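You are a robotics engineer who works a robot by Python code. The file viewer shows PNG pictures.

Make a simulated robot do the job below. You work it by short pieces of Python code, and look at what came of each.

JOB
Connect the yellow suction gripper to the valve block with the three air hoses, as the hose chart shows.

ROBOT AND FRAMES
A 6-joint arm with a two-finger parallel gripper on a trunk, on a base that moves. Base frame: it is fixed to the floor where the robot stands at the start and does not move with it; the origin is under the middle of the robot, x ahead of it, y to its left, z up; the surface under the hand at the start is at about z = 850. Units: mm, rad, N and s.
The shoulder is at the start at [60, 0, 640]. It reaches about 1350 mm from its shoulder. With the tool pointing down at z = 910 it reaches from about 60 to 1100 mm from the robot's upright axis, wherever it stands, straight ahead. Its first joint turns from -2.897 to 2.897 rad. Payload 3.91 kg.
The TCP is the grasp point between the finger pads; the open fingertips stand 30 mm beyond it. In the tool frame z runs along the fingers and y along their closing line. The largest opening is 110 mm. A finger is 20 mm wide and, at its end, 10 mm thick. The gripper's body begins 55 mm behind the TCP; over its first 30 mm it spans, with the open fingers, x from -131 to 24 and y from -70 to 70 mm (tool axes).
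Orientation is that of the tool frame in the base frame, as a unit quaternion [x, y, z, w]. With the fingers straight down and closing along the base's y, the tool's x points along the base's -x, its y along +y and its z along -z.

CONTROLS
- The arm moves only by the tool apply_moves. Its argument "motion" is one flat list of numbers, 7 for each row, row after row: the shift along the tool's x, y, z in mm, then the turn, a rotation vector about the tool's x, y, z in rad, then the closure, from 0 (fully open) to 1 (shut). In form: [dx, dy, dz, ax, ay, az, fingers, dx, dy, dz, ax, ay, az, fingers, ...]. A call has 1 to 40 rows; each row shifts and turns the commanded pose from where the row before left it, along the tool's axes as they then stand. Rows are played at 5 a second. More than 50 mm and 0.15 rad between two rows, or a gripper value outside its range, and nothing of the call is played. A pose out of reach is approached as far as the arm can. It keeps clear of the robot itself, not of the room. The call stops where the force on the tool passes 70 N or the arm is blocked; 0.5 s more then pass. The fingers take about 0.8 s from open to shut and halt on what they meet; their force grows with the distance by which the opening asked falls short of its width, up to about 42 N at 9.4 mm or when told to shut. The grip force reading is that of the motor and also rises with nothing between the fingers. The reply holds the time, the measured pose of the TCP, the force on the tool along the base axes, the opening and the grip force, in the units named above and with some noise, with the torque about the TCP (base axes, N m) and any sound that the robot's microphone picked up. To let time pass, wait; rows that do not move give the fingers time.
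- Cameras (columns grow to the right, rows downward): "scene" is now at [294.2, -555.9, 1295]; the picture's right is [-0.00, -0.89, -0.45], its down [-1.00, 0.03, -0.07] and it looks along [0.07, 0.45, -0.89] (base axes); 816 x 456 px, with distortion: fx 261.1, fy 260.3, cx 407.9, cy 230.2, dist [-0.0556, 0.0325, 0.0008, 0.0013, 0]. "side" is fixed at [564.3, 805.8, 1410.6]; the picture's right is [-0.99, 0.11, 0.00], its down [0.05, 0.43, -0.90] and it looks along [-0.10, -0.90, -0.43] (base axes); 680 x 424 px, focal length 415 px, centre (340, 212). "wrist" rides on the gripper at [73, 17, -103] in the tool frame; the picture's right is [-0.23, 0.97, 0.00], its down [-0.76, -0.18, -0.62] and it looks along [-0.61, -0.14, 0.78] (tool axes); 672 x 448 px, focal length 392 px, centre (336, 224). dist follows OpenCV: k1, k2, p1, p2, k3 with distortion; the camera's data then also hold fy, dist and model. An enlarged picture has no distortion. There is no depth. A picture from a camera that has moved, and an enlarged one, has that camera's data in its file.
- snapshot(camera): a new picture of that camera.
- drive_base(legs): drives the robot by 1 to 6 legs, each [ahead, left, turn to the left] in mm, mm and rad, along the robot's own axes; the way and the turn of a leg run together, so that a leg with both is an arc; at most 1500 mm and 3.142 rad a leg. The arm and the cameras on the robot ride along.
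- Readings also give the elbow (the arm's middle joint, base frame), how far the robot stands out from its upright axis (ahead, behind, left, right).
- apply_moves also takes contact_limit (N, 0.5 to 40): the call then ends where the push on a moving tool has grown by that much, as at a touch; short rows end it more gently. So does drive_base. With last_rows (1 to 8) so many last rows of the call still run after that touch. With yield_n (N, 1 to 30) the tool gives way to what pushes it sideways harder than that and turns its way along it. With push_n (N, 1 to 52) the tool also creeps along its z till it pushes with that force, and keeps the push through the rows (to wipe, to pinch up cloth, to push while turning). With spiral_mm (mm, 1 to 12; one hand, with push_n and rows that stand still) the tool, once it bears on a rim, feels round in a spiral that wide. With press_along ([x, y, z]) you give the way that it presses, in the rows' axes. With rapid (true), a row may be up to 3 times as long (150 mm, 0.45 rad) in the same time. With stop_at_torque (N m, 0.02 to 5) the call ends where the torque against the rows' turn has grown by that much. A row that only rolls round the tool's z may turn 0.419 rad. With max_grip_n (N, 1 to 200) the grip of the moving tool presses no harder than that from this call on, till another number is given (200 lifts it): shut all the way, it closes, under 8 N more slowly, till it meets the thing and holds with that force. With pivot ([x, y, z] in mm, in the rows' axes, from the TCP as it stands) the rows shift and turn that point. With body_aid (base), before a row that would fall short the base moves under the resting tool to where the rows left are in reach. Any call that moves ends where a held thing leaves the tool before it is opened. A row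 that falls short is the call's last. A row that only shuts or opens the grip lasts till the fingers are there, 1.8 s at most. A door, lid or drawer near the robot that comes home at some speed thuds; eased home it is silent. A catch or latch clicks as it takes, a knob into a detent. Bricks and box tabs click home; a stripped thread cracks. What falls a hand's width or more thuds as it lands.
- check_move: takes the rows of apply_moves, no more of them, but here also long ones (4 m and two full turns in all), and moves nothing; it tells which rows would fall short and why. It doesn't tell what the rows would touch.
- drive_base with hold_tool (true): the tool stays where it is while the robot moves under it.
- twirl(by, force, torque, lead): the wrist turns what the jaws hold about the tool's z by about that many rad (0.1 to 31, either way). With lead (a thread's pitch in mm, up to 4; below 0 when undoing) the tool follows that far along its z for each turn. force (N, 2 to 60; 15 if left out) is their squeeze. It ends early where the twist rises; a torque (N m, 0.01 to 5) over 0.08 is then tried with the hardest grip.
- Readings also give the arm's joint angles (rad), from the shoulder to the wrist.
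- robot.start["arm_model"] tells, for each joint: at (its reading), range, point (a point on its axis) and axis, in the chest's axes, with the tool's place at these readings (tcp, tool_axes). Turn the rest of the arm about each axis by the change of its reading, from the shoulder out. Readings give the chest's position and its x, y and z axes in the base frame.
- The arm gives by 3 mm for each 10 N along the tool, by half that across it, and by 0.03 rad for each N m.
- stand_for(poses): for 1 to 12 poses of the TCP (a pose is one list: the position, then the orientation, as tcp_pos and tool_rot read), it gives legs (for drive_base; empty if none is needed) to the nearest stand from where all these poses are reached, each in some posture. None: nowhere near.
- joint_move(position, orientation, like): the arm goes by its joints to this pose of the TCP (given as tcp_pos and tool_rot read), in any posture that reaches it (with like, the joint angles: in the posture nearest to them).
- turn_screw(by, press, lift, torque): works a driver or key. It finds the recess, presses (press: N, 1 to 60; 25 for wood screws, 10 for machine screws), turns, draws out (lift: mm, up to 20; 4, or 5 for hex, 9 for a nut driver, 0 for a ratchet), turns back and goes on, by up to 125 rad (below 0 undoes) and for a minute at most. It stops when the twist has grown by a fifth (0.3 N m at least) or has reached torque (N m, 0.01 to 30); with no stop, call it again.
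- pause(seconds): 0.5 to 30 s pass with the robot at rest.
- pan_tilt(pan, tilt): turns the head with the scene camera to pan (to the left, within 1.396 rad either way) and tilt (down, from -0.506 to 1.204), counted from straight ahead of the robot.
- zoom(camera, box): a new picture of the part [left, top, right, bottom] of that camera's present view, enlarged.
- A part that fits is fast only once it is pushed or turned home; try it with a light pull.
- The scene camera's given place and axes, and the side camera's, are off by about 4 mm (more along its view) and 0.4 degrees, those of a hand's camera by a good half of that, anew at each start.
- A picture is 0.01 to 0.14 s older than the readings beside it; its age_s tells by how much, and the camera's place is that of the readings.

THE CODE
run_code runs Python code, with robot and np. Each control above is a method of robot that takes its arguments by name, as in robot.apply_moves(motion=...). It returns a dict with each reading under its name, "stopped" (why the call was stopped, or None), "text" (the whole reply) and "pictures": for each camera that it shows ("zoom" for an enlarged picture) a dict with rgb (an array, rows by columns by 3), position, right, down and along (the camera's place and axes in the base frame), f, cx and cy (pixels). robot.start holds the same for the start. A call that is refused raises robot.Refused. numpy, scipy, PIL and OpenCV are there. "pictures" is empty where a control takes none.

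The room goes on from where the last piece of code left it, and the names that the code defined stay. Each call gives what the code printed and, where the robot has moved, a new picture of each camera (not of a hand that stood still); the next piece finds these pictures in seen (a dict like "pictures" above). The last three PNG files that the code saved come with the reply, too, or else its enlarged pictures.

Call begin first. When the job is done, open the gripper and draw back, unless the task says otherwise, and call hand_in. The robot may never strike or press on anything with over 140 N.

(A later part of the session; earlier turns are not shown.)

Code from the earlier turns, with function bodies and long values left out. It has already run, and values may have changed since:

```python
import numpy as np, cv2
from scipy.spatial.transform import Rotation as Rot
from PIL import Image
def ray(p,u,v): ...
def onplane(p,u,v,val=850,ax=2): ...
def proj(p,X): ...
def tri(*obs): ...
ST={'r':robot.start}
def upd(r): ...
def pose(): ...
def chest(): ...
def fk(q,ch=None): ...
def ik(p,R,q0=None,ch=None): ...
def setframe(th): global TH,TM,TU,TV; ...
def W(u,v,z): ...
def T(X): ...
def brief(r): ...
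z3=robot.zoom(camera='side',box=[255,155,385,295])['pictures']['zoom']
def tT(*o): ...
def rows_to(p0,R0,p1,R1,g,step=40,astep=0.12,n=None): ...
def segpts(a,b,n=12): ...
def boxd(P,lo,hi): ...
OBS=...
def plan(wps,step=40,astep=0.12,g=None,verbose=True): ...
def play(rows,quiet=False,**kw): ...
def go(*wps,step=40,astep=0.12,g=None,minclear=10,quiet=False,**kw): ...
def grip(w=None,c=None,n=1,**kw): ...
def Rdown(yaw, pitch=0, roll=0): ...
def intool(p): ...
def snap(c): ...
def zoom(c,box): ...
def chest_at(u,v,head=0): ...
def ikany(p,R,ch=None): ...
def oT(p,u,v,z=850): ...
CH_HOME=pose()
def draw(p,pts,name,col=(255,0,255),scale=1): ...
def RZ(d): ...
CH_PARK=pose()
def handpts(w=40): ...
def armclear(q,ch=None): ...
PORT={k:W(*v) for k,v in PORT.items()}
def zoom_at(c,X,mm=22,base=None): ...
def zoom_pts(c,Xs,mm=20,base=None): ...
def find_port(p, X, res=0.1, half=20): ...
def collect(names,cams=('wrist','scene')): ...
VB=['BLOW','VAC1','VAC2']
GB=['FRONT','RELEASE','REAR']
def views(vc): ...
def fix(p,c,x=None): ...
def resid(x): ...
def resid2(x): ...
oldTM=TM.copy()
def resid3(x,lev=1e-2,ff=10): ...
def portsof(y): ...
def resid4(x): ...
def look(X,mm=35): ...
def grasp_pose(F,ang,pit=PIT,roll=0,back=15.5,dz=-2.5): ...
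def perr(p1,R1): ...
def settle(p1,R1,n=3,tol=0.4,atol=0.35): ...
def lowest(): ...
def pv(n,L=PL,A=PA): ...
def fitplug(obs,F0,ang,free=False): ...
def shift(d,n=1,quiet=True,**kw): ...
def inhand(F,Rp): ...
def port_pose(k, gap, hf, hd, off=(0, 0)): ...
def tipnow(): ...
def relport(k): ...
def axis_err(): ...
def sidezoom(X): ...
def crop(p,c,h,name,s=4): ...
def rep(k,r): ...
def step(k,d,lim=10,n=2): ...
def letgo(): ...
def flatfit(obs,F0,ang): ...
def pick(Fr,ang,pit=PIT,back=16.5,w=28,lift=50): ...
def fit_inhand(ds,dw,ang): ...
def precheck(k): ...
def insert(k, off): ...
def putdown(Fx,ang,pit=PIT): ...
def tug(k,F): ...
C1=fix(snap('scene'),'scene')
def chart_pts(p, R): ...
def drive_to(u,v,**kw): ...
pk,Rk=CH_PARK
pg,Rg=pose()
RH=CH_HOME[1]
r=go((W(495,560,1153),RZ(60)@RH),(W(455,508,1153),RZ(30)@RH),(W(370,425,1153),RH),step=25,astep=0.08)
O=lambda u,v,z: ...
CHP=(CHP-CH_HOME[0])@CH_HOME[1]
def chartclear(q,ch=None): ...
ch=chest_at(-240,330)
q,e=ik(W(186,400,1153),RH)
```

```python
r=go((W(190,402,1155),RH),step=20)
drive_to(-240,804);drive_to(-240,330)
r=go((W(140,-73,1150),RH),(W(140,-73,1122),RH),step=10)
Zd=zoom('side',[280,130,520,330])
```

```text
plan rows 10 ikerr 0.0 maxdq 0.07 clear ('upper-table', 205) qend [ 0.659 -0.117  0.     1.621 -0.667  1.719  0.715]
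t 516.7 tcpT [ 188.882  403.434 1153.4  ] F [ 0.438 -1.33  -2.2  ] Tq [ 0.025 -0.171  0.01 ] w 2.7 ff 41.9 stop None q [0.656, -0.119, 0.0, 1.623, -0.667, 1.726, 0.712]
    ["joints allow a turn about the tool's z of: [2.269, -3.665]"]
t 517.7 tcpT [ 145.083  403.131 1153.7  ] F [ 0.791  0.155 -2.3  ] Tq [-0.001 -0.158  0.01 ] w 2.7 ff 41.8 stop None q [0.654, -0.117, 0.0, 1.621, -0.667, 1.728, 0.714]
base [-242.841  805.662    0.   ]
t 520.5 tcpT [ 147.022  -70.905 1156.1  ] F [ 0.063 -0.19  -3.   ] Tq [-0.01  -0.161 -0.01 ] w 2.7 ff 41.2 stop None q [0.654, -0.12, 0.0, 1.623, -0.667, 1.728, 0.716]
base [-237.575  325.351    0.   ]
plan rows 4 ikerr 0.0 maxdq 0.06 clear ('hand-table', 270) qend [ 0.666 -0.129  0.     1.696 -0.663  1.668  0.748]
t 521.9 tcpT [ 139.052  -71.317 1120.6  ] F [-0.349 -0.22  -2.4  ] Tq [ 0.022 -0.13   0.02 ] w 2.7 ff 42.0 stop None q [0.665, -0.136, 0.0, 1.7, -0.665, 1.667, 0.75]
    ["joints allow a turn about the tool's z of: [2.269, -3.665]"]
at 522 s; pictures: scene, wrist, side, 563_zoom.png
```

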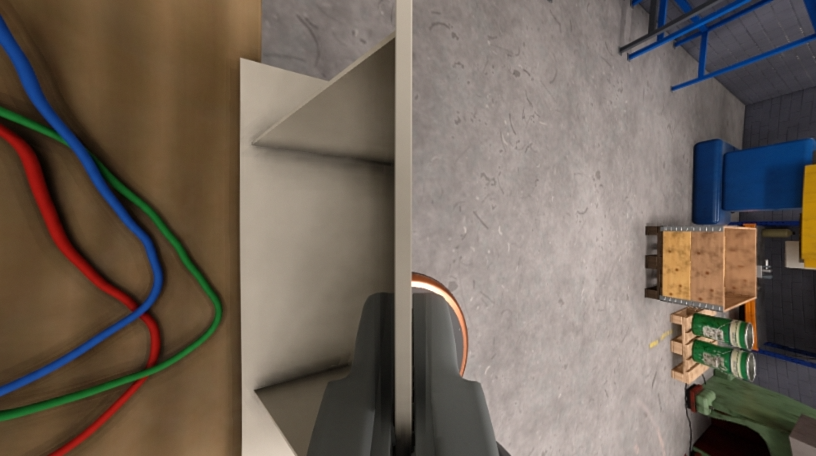

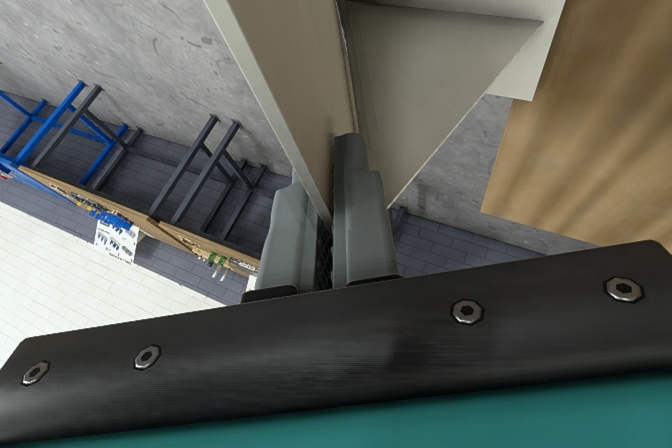

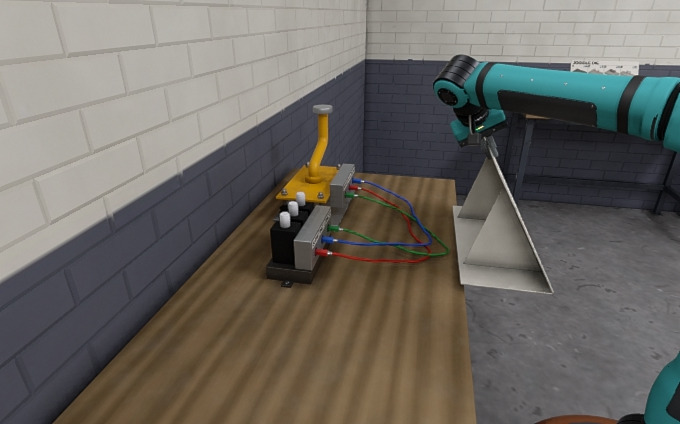

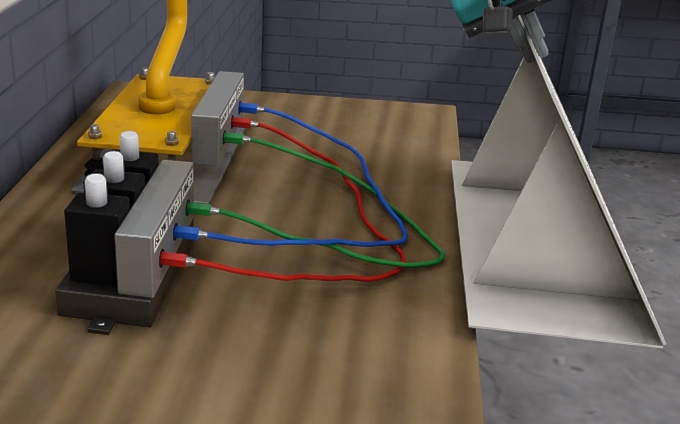

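```python
def meanF(sec=1.0):
    r=upd(robot.pause(seconds=sec));mf=[l for l in r['text'].split('\n') if l.startswith('mean force')]
    F=T(eval(mf[0].split(':')[1]));print('tcp',T(r['tcp_pos']),'meanF',F.round(2),'Tq',T(r['wrist_torque']).round(2));return F
RS=Rot.from_rotvec(TV*np.radians(0.7)).as_matrix()@RH
r=go((W(148,-73,1112),RS),step=4,quiet=True)
r=go((W(148,-73,1098),RS),step=1.0,contact_limit=2.5,quiet=True)
meanF();shift([0,0,1.2]);meanF()
r=shift(W(55,0,0),n=11,contact_limit=3,quiet=False);meanF()
Zd=zoom('side',[280,130,520,330])
if not r['stopped']:
    r=shift(W(55,0,0),n=11,contact_limit=3,quiet=False);meanF()
    Zd=zoom('side',[280,130,520,330])
```

```text
t 525.6 tcpT [ 148.53   -73.567 1104.6  ] F [-0.096 -0.347 -2.6  ] Tq [ 0.031 -0.158  0.05 ] w 2.7 ff 41.9 stop stopped in row 10: the force on the tool changed by as much as was asked; the commanded pose now lies on the row's line, as far along as the tool got q [0.654, -0.122, 0.0, 1.717, -0.667, 1.658, 0.773]
    ["joints allow a turn about the tool's z of: [2.094, -3.665]", "stopped in row 10: the force on the tool changed by as much as was asked; the commanded pose now lies on the row's line, as far along as the tool got"]
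tcp [ 148.435  -73.599 1104.7  ] meanF [-0.23 -0.39 -1.73] Tq [-0.96 -0.23 -0.04]
tcp [ 147.738  -74.039 1105.8  ] meanF [ 0.14  0.39 -2.51] Tq [-0.   -0.15  0.  ]
t 530.7 tcpT [ 202.612  -71.882 1105.6  ] F [-0.984 -0.85  -3.   ] Tq [-0.035  0.073  0.05 ] w 2.7 ff 41.8 stop None q [0.595, -0.049, 0.0, 1.642, -0.663, 1.695, 0.813]
    ["joints allow a turn about the tool's z of: [2.094, -3.84]"]
tcp [ 202.548  -72.008 1105.4  ] meanF [-0.63  0.11 -2.79] Tq [-0.03  0.09  0.06]
t 533.9 tcpT [ 234.543  -73.904 1106.3  ] F [-1.294  0.732 -2.4  ] Tq [0.006 0.013 0.07 ] w 2.7 ff 42.1 stop stopped in row 8: the force on the tool changed by as much as was asked; the commanded pose now lies on the row's line, as far along as the tool got q [0.569, -0.003, 0.0, 1.595, -0.66, 1.717, 0.838]
    ["joints allow a turn about the tool's z of: [2.094, -3.84]", "stopped in row 8: the force on the tool changed by as much as was asked; the commanded pose now lies on the row's line, as far along as the tool got"]
tcp [ 234.512  -73.809 1106.4  ] meanF [-0.63 -0.1  -2.56] Tq [0.02 0.01 0.07]
at 535 s; pictures: scene, wrist, side, 572_zoom.png, 575_zoom.png
```

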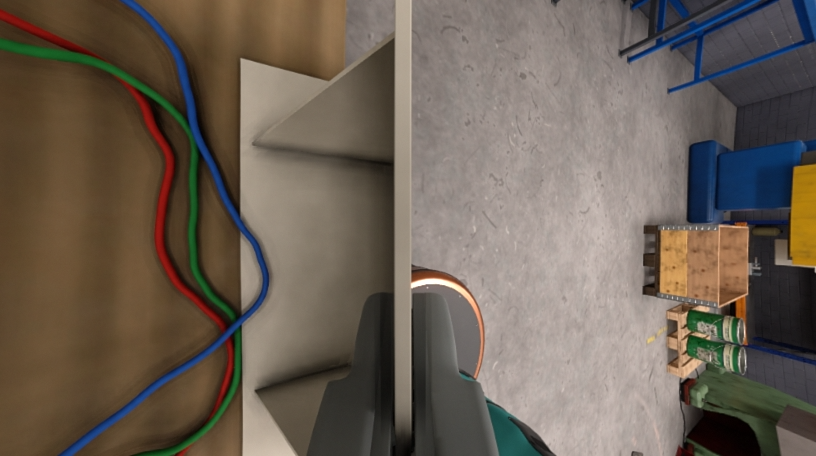

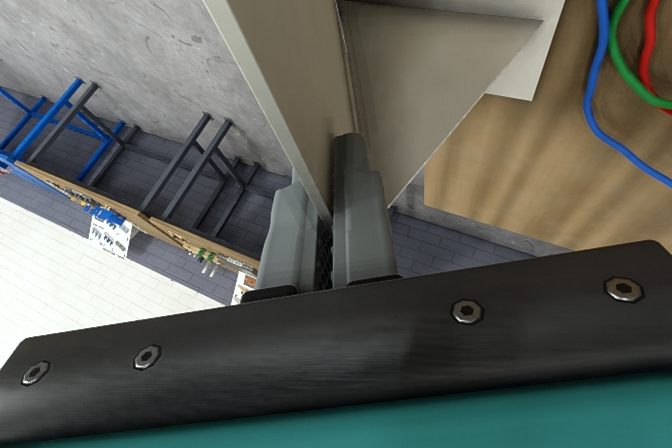

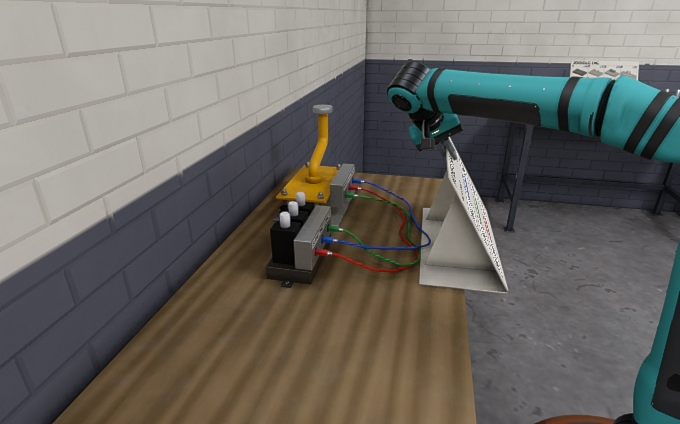

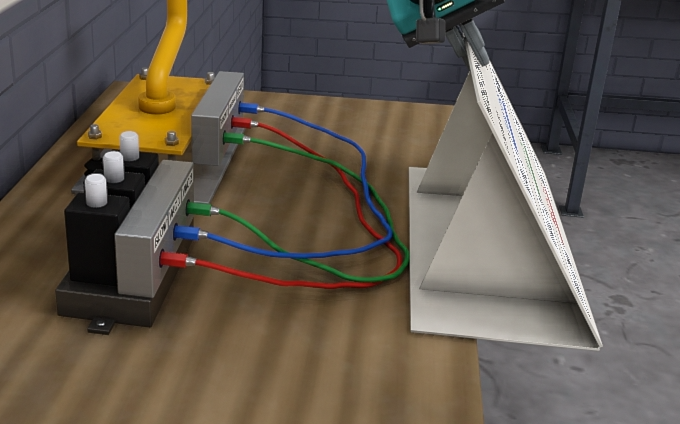

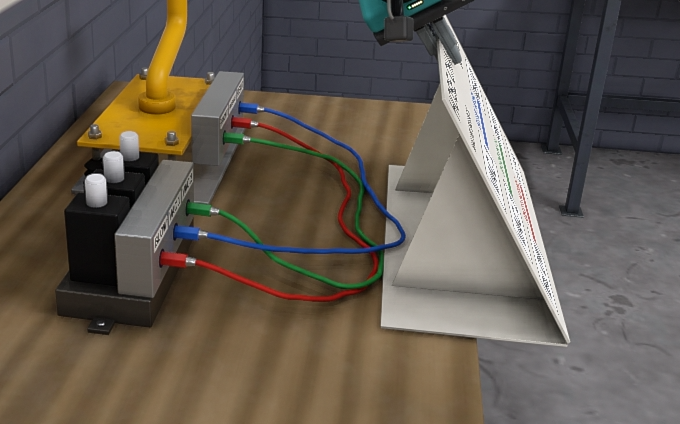

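```python
for i in range(2):
    p,R=pose();u=T(p)[0]
    r=go((W(u+50,-73,1105.8),RS),step=5,contact_limit=5,quiet=True);meanF()
    Zd=zoom('side',[280,130,520,330])
    if r['stopped']: break
```

```text
tcp [ 282.646  -72.922 1107.   ] meanF [-2.26 -0.12 -2.74] Tq [-0.06  0.33  0.15]
t 541.1 tcpT [ 320.914  -71.807 1105.6  ] F [-1.896  0.324 -1.4  ] Tq [-0.395  0.175  0.25 ] w 2.7 ff 41.9 stop stopped in row 11: the force on the tool changed by as much as was asked; the commanded pose now lies on the row's line, as far along as the tool got q [0.496, 0.126, 0.0, 1.445, -0.654, 1.782, 0.883]
    ["joints allow a turn about the tool's z of: [1.92, -3.665]", "stopped in row 11: the force on the tool changed by as much as was asked; the commanded pose now lies on the row's line, as far along as the tool got"]
tcp [ 321.103  -72.061 1105.2  ] meanF [-2.36  0.07 -0.96] Tq [ 0.04  0.38 -0.11]
at 542 s; pictures: scene, wrist, side, 579_zoom.png, 582_zoom.png
```

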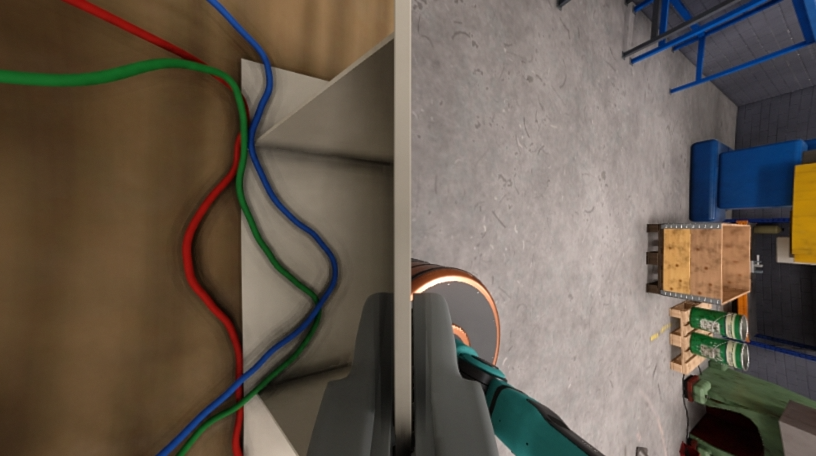

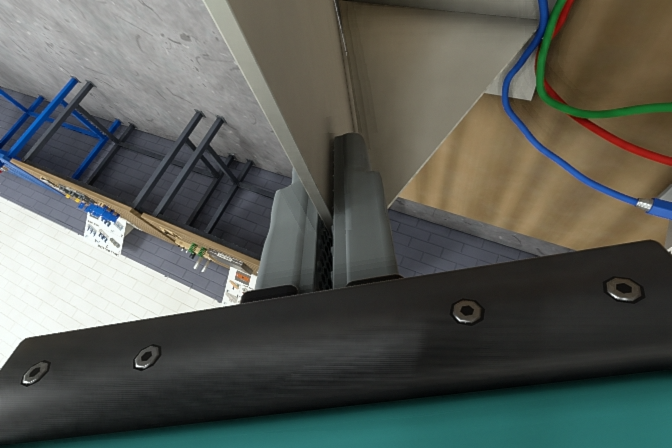

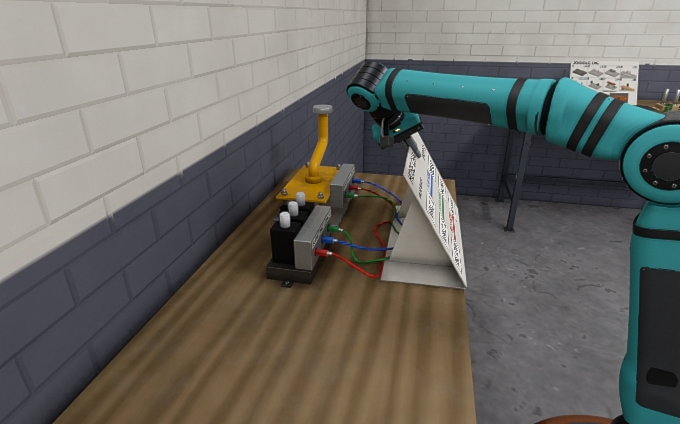

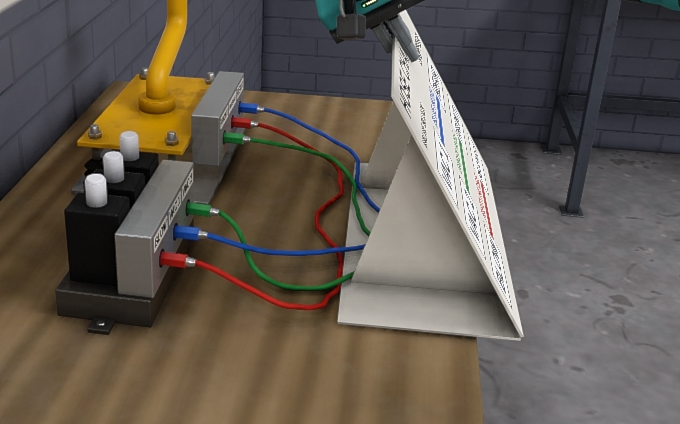

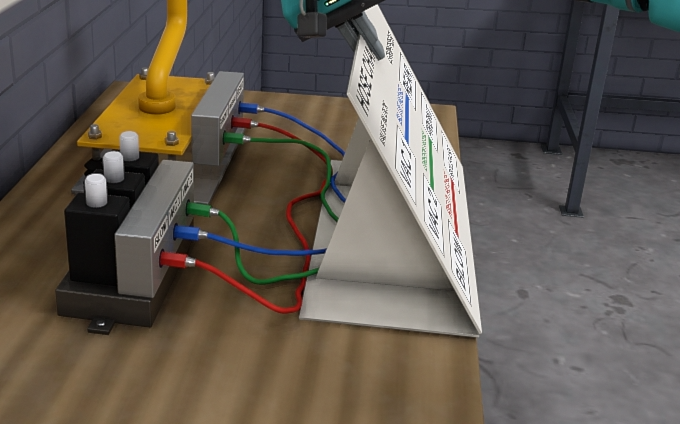

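```python
shift([0,0,1.5]);meanF(2)
shift(W(-3,0,0));meanF(2)
Zd=zoom('side',[290,160,440,300])
Zs=zoom('scene',[0,0,420,456])
```

```text
tcp [ 321.861  -72.127 1107.1  ] meanF [-1.74 -0.06 -3.66] Tq [ 0.05  0.25 -0.06]
tcp [ 318.919  -72.464 1106.   ] meanF [-1.41  0.24 -3.64] Tq [ 0.04  0.18 -0.07]
at 547 s; pictures: scene, wrist, side, 588_zoom.png, 589_zoom.png
```

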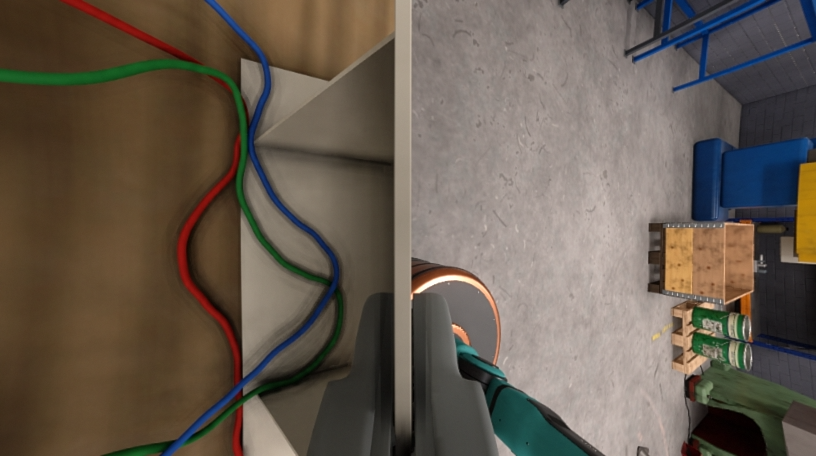

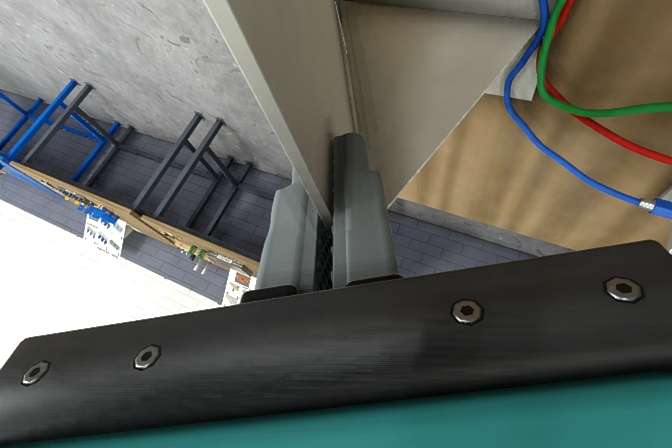

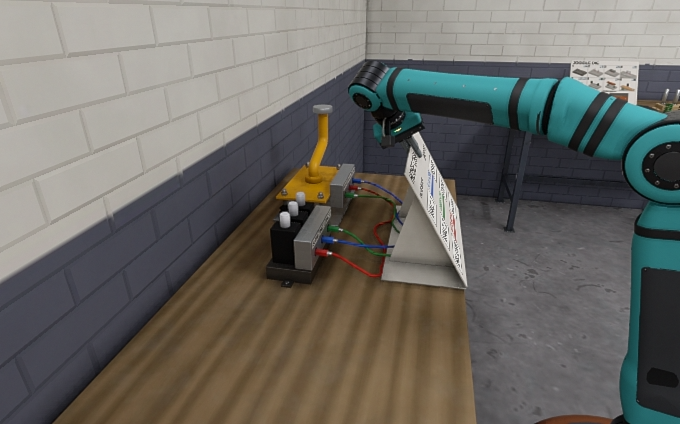

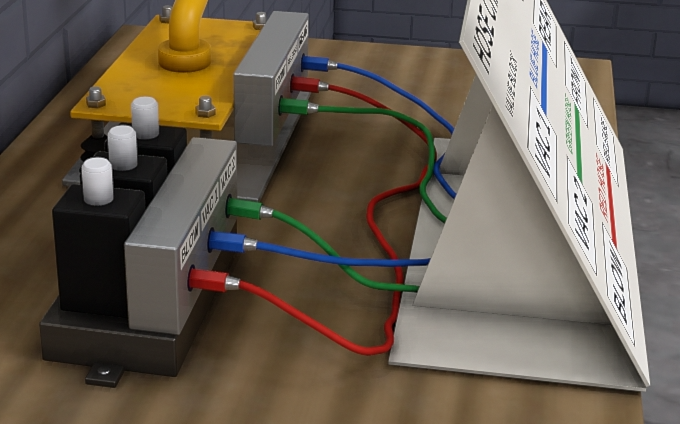

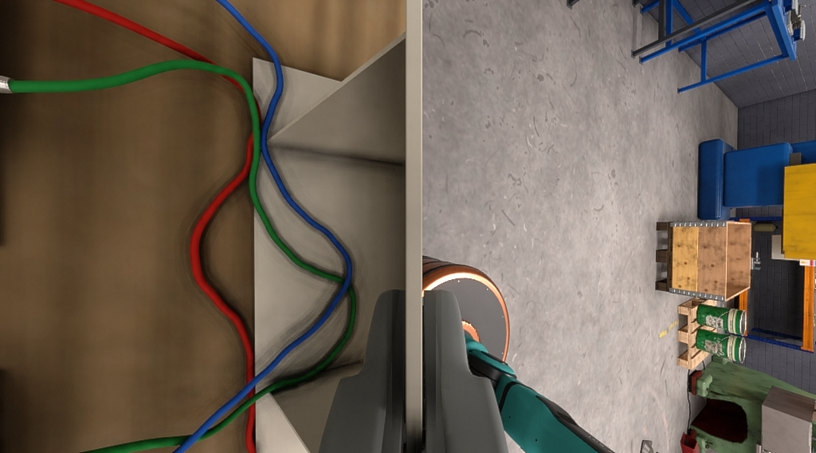

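```python
def slide(u,v,z=1106.3,lim=6,step=5):
    r=go((W(u,v,z),RS),step=step,contact_limit=lim,quiet=True);return r
slide(315,-135);meanF(2)
Image.fromarray(snap('scene')['rgb']).save('h1.png')
slide(330,-135);slide(330,-60);meanF(2)
Image.fromarray(snap('scene')['rgb']).save('h2.png')
Zd=zoom('side',[290,160,440,300]);Image.fromarray(Zd['rgb']).save('s.png')
```

```text
tcp [ 315.01 -133.86 1106.6 ] meanF [-1.16  0.61 -3.52] Tq [ 0.16  0.14 -0.11]
tcp [ 328.514  -60.99  1104.4  ] meanF [-1.26 -0.43 -3.33] Tq [-0.02  0.14 -0.06]
at 559 s; pictures: scene, wrist, side, h1.png, h2.png, s.png
```

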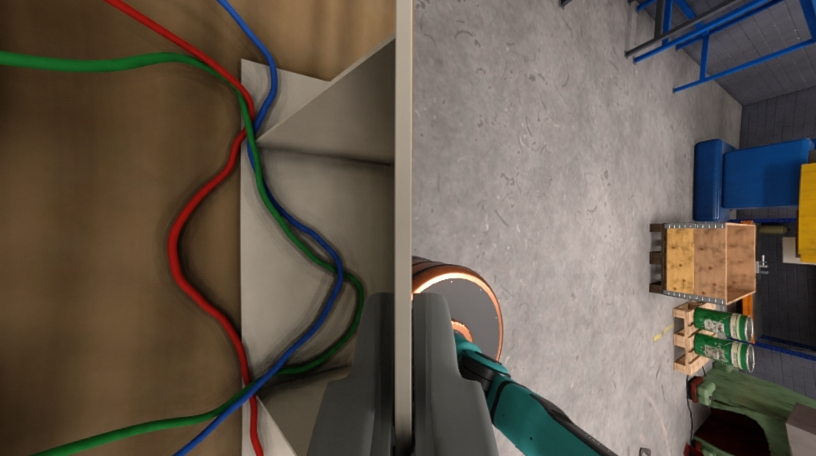

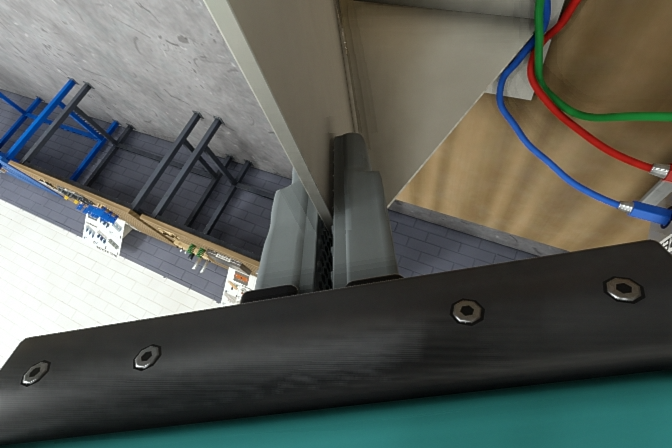

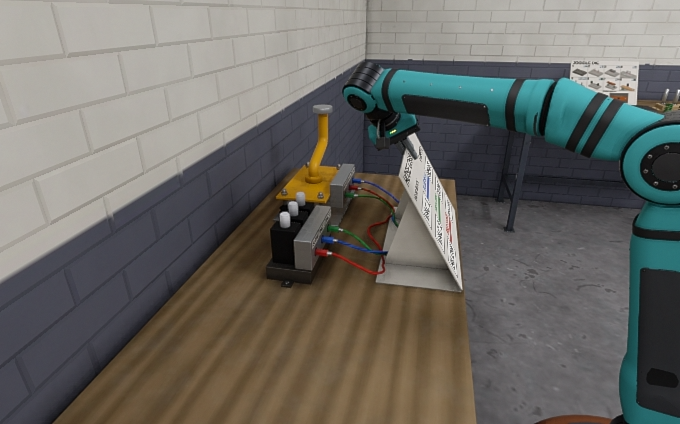

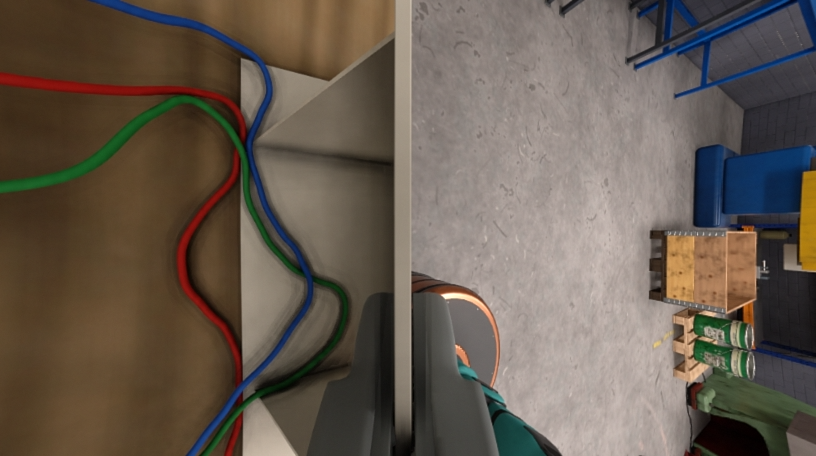

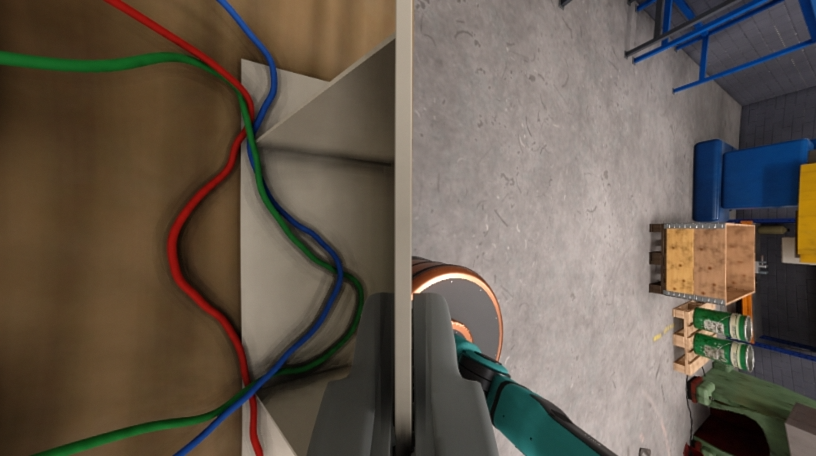

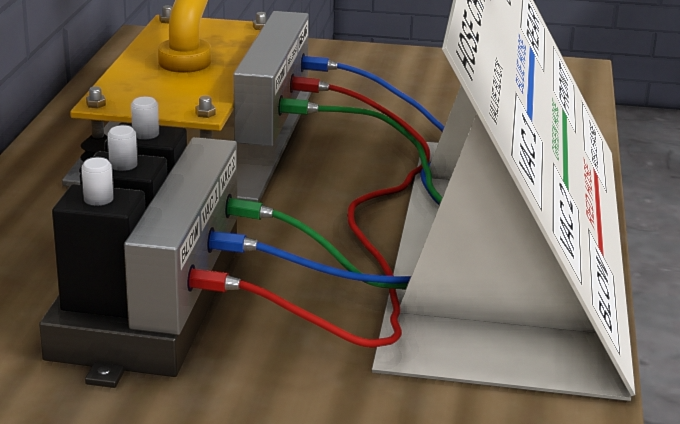

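```python
slide(350,-75);meanF(1.5)
slide(350,-115);slide(352,-50);slide(372,-75);meanF(2)
Image.fromarray(snap('scene')['rgb']).save('h1.png')
slide(372,-105);slide(374,-55);slide(374,-75);meanF(2)
Zd=zoom('side',[280,160,430,300]);Image.fromarray(Zd['rgb']).save('s.png')
```

```text
tcp [ 349.933  -74.577 1106.8  ] meanF [-1.92 -0.08 -4.55] Tq [ 0.08  0.39 -0.13]
tcp [ 371.563  -74.725 1105.9  ] meanF [-2.33  0.66 -2.41] Tq [-0.02  0.35 -0.19]
tcp [ 373.622  -73.626 1105.5  ] meanF [-1.53  0.09 -3.18] Tq [-0.03  0.21 -0.18]
at 580 s; pictures: scene, wrist, side, h1.png, s.png
```

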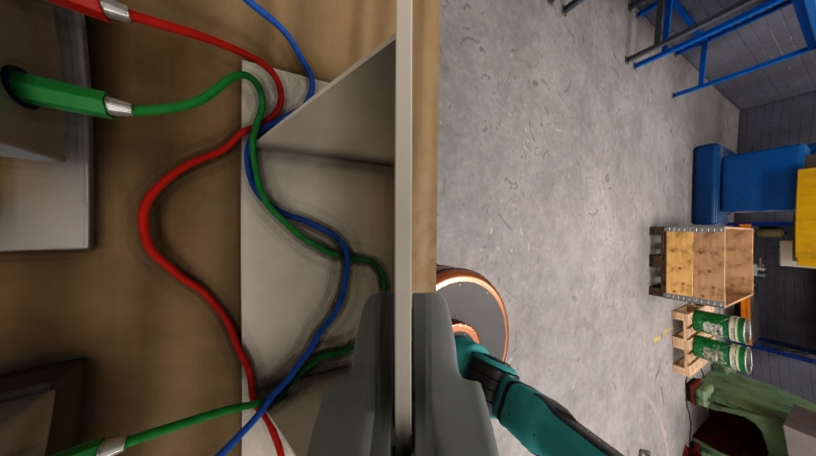

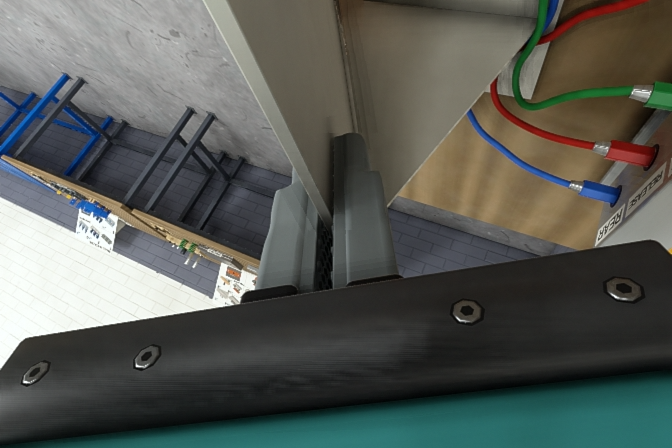

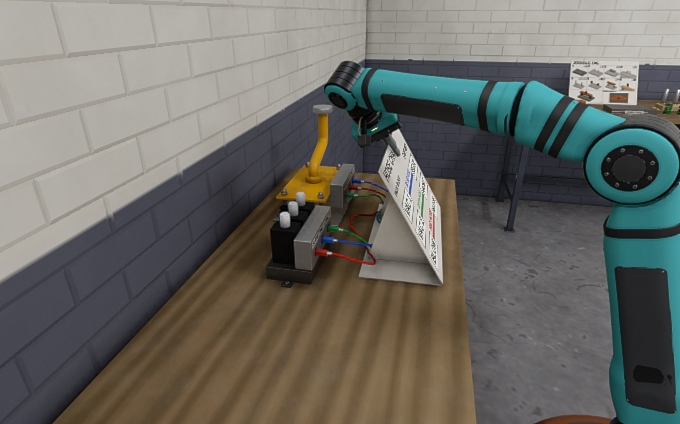

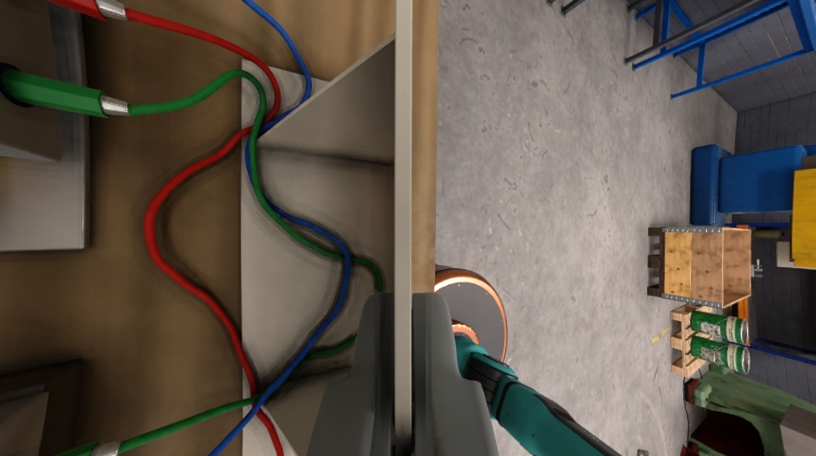

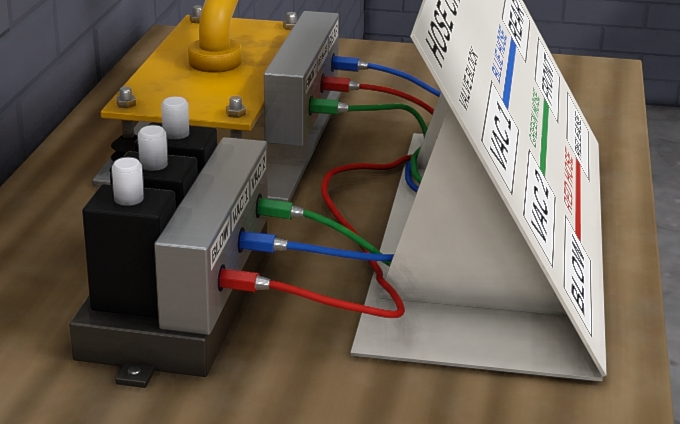

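```python
slide(395,-75);meanF(1.5)
slide(395,-100);slide(397,-55);slide(397,-75);meanF(1.5)
slide(415,-75);meanF(1.5)
Image.fromarray(snap('scene')['rgb']).save('h1.png')
slide(415,-95);slide(415,-58);slide(415,-75);meanF(1.5)
slide(408,-74);meanF(2)
Zd=zoom('side',[280,160,430,300]);Image.fromarray(Zd['rgb']).save('s.png')
```

```text
tcp [ 395.718  -75.832 1107.1  ] meanF [-1.94  0.67 -2.54] Tq [-0.04  0.22 -0.09]
tcp [ 397.465  -73.783 1105.9  ] meanF [-1.28  0.74 -1.73] Tq [-0.25  0.08 -0.07]
tcp [ 414.344  -75.81  1106.1  ] meanF [-2.2  -0.48 -2.67] Tq [-0.36  0.28 -0.17]
t 593.5 tcpT [ 414.771  -87.986 1107.2  ] F [-1.579  0.639 -1.2  ] Tq [-0.199  0.092 -0.1  ] w 2.7 ff 41.8 stop stopped in row 4: the force on the tool changed by as much as was asked; the commanded pose now lies on the row's line, as far along as the tool got q [0.457, 0.286, 0.0, 1.232, -0.653, 1.836, 0.883]
    ["joints allow a turn about the tool's z of: [1.745, -3.491]", "stopped in row 4: the force on the tool changed by as much as was asked; the commanded pose now lies on the row's line, as far along as the tool got"]
tcp [ 416.15  -74.9  1106.9 ] meanF [-1.51  1.24 -1.44] Tq [-0.15  0.04 -0.09]
tcp [ 407.139  -74.706 1105.8  ] meanF [-0.52  0.31 -0.91] Tq [-0.47 -0.2   0.06]
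at 601 s; pictures: scene, wrist, side, h1.png, s.png
```

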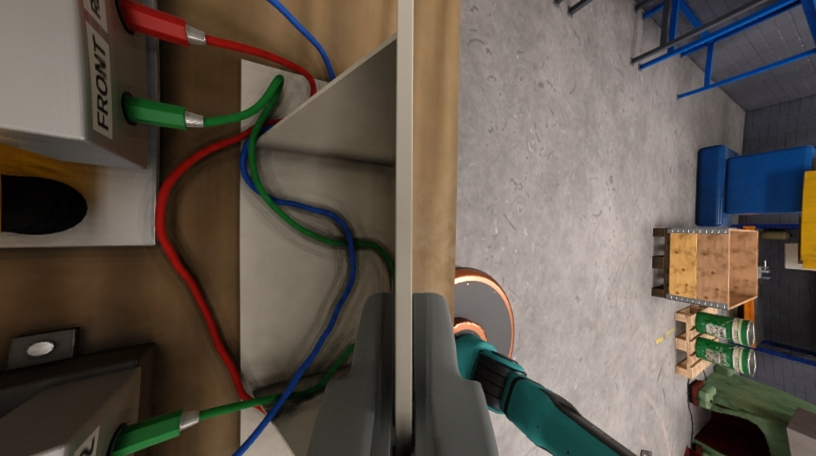

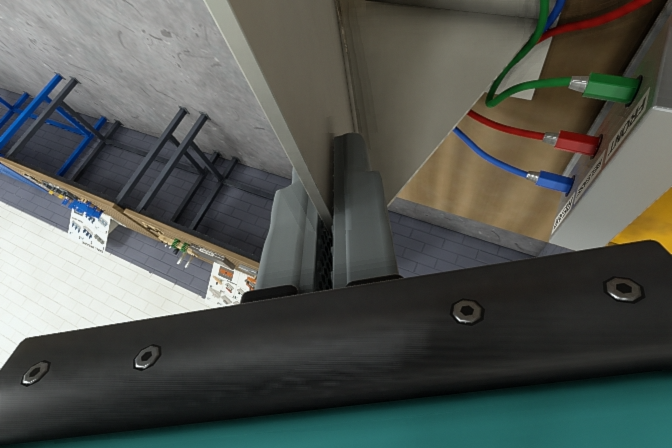

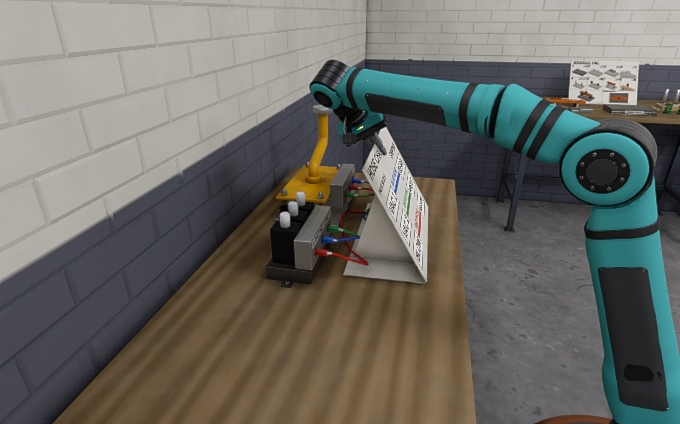

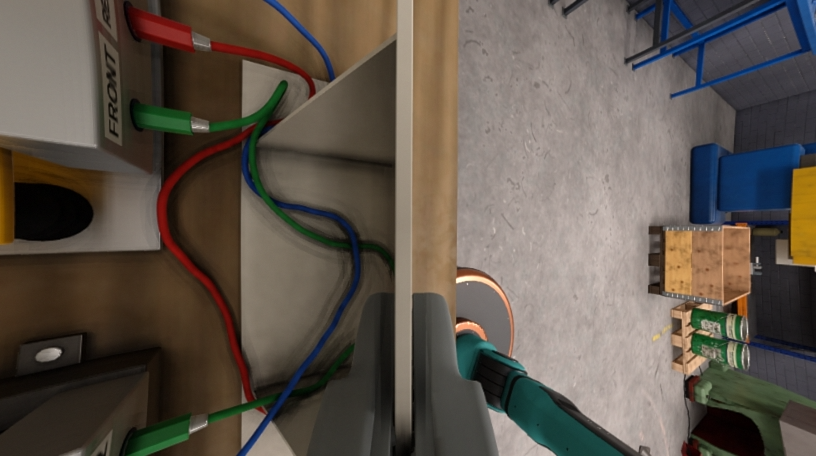

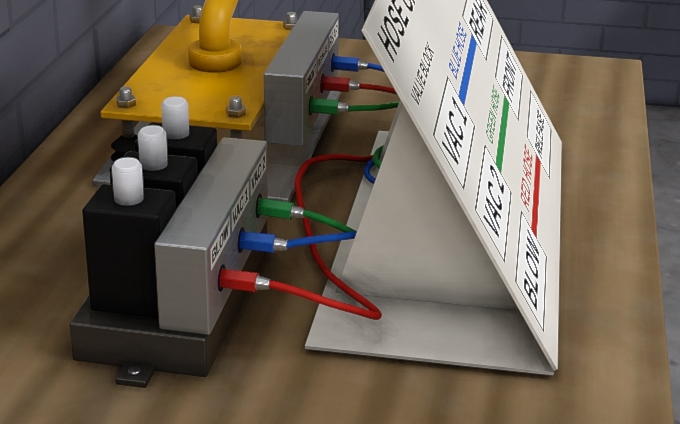

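```python
r=go((W(405,-74,1104.2),RH),step=1.5,quiet=True);meanF(1.5)
def chartzoom(name):
    z=zoom('side',[330,200,443,300]);Image.fromarray(z['rgb']).save(name);return z
K0=chartzoom('k0.png')
grip(w=16,n=3);upd(robot.pause(seconds=5));meanF(1.5)
K1=chartzoom('k1.png')
```

```text
tcp [ 407.173  -73.853 1105.3  ] meanF [0.22 1.31 0.26] Tq [-0.42 -0.17  0.17]
t 604.5 tcpT [ 403.694  -74.155 1104.1  ] F [ 0.35   0.536 -0.2  ] Tq [-0.016 -0.016  0.   ] w 15.6 ff 0.0 stop None q [0.449, 0.255, 0.0, 1.276, -0.637, 1.827, 0.899]
    ['mean force: [0.12, 0.28, -0.12]', "joints allow a turn about the tool's z of: [1.745, -3.491]"]
tcp [ 403.789  -74.124 1104.1  ] meanF [0.02 0.08 0.24] Tq [-0.03 -0.01 -0.02]
at 611 s; pictures: scene, wrist, side, k0.png, k1.png
```

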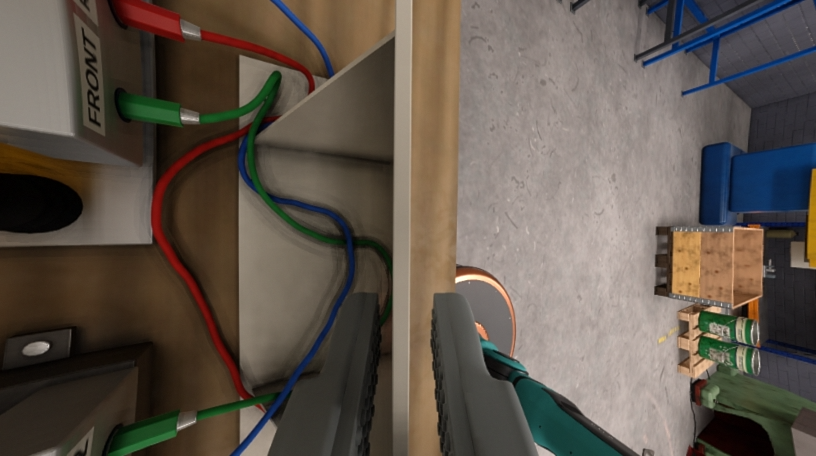

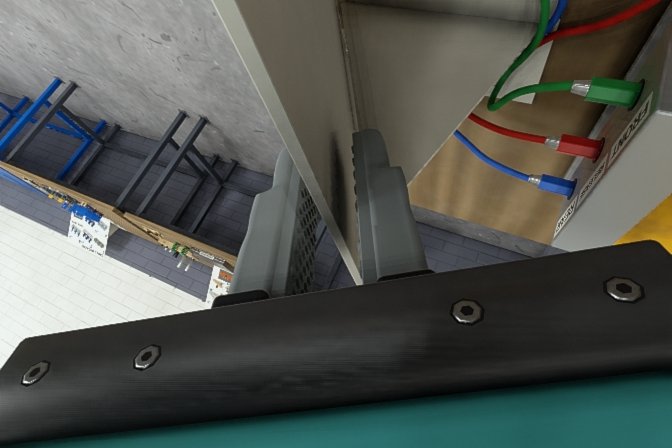

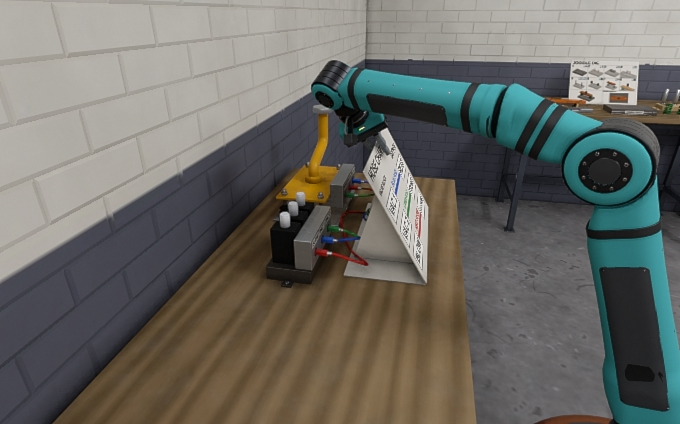

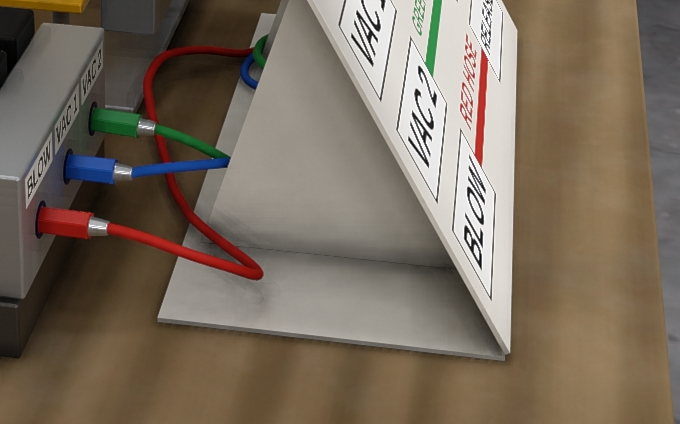

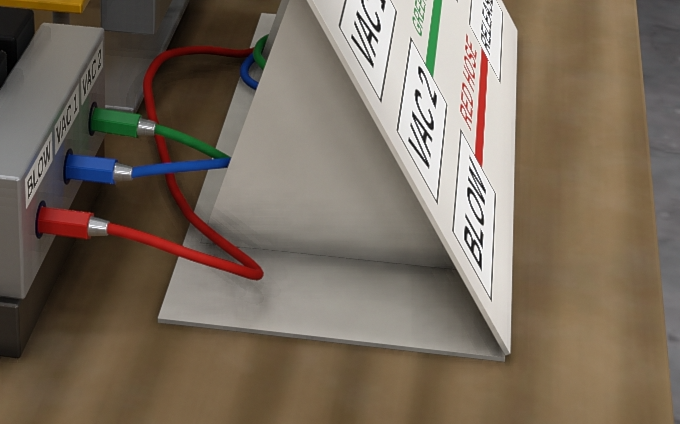

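```python
grip(w=50,n=1,quiet=True)
p,R=pose()
go((p-85*R[:,2],R),step=20)
K2=chartzoom('k2.png')
upd(robot.pause(seconds=30))
K3=chartzoom('k3.png')
def g_(z): return cv2.cvtColor(z['rgb'],cv2.COLOR_RGB2GRAY).astype(np.float32)[150:380,380:530]
print('creep px',cv2.phaseCorrelate(g_(K1),g_(K2)),cv2.phaseCorrelate(g_(K2),g_(K3)))
print('back corner now',oT(K3,159,321,854),'start',oT(z3,378,359,854))
print('front corner now',oT(K3,510,354,856),'start',oT(z3,626,385,856))
```

```text
plan rows 5 ikerr 0.0 maxdq 0.11 clear ('hand-sil', 145) qend [ 0.384  0.32   0.     1.069 -0.662  1.977  0.86 ]
t 613.1 tcpT [ 443.627  -35.542 1170.1  ] F [-0.029  0.727  1.   ] Tq [ 0.006 -0.051  0.02 ] w 49.7 ff 0.1 stop None q [0.38, 0.319, 0.0, 1.065, -0.663, 1.981, 0.864]
    ["joints allow a turn about the tool's z of: [1.396, -3.142]"]
creep px ((-0.01101718772372351, 0.006834105366422705), 0.9892272820472717) ((-0.0013365844815496075, -0.008291542915642935), 0.989435391108195)
back corner now [447.937 135.394 854.   ] start [476.076 132.163 854.   ]
front corner now [255.788 129.332 856.   ] start [283.307 129.79  856.   ]
at 643 s; pictures: scene, wrist, side, k2.png, k3.png
```

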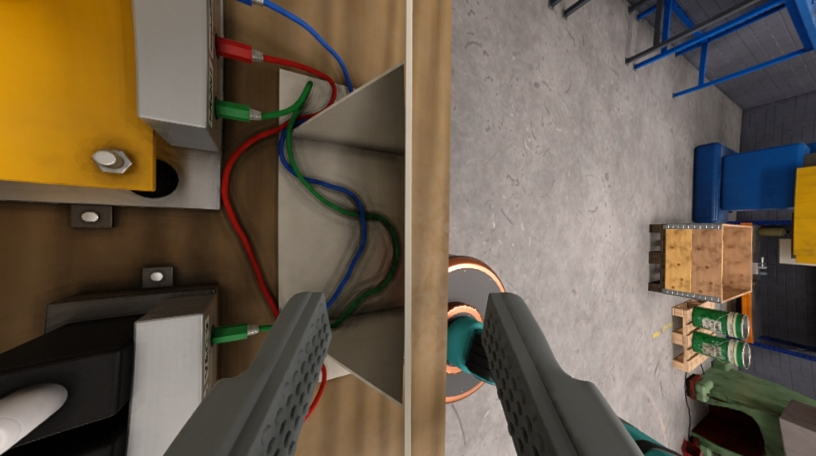

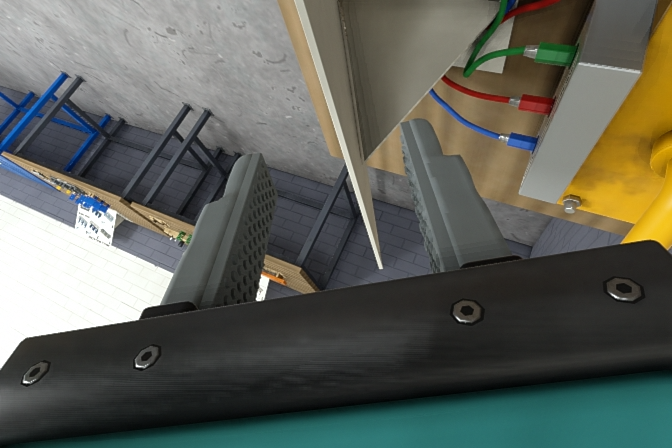

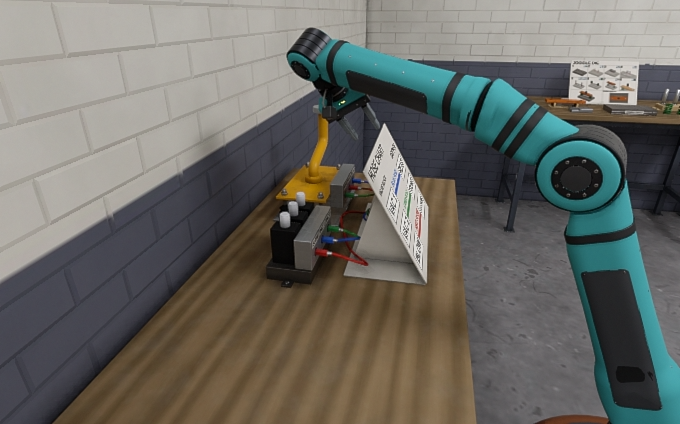

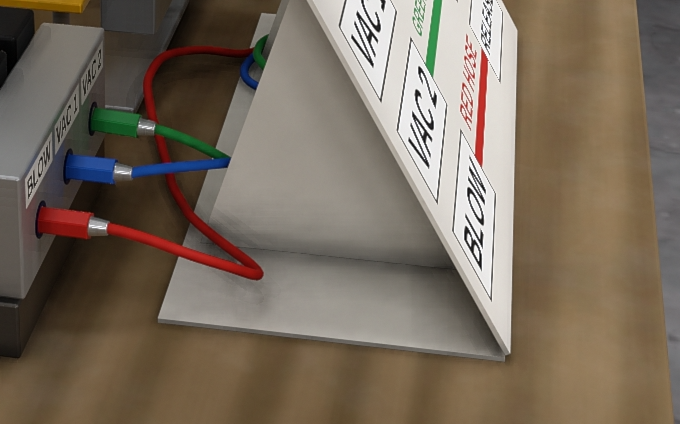

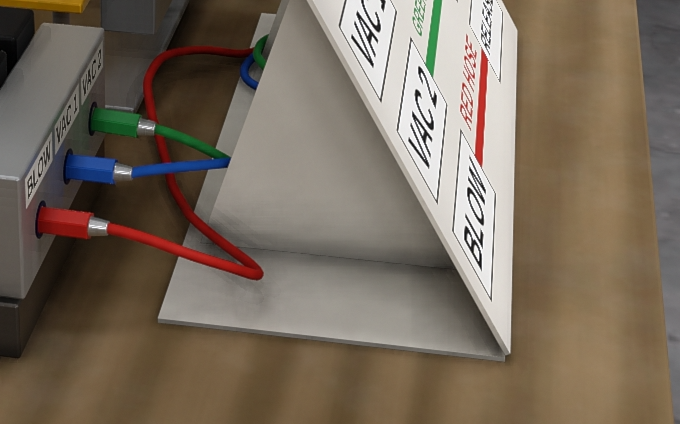

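```python
OBS['chart']=([255,-292,850],[452,137,1122])
go((W(430,20,1215),Rdown(120,-18,12)),(W(430,88,1215),Rdown(180,-5)),g=0.0)
upd(robot.pause(seconds=0.5))
za=zoom_pts('scene',[PORT[k]+W(-20,0,0) for k in VB],mm=35)
go((W(430,-252,1215),Rdown(180,-5)))
upd(robot.pause(seconds=0.5))
zb=zoom_pts('scene',[PORT[k]+W(-20,0,0) for k in GB],mm=35)
go((W(150,-100,1240),Rdown(180,-25)))
Zd=zoom('side',[255,150,445,300])
```

```text
plan rows 14 ikerr 0.0 maxdq 0.12 clear ('hand-chart', 87) qend [ 0.402  0.128  0.     1.156  0.036  1.774 -0.383]
t 646.5 tcpT [ 431.962   86.632 1214.4  ] F [0.129 0.569 0.2  ] Tq [0.003 0.022 0.   ] w 109.8 ff 0.0 stop None q [0.401, 0.129, 0.0, 1.152, 0.038, 1.775, -0.379]
    ["joints allow a turn about the tool's z of: [3.142, -2.443]"]
plan rows 9 ikerr 5.8 maxdq 0.16 clear ('fore1-chart', 58) qend [ 0.792  0.588  0.     0.469  0.071  2.007 -0.749]
Traceback (most recent call last):
  File "code81", line 6, in <module>
    go((W(430,-252,1215),Rdown(180,-5)))
    ~~^^^^^^^^^^^^^^^^^^^^^^^^^^^^^^^^^^
  File "code7", line 45, in go
    if err>2 or worst[1]<minclear: raise RuntimeError('unsafe plan %s %s'%(err,worst))
                                   ^^^^^^^^^^^^^^^^^^^^^^^^^^^^^^^^^^^^^^^^^^^^^^^^^^^
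RuntimeError: unsafe plan 5.757544613946193 ('fore1-chart', 58)
at 647 s; pictures: scene, wrist, side, 647_zoom.png
```

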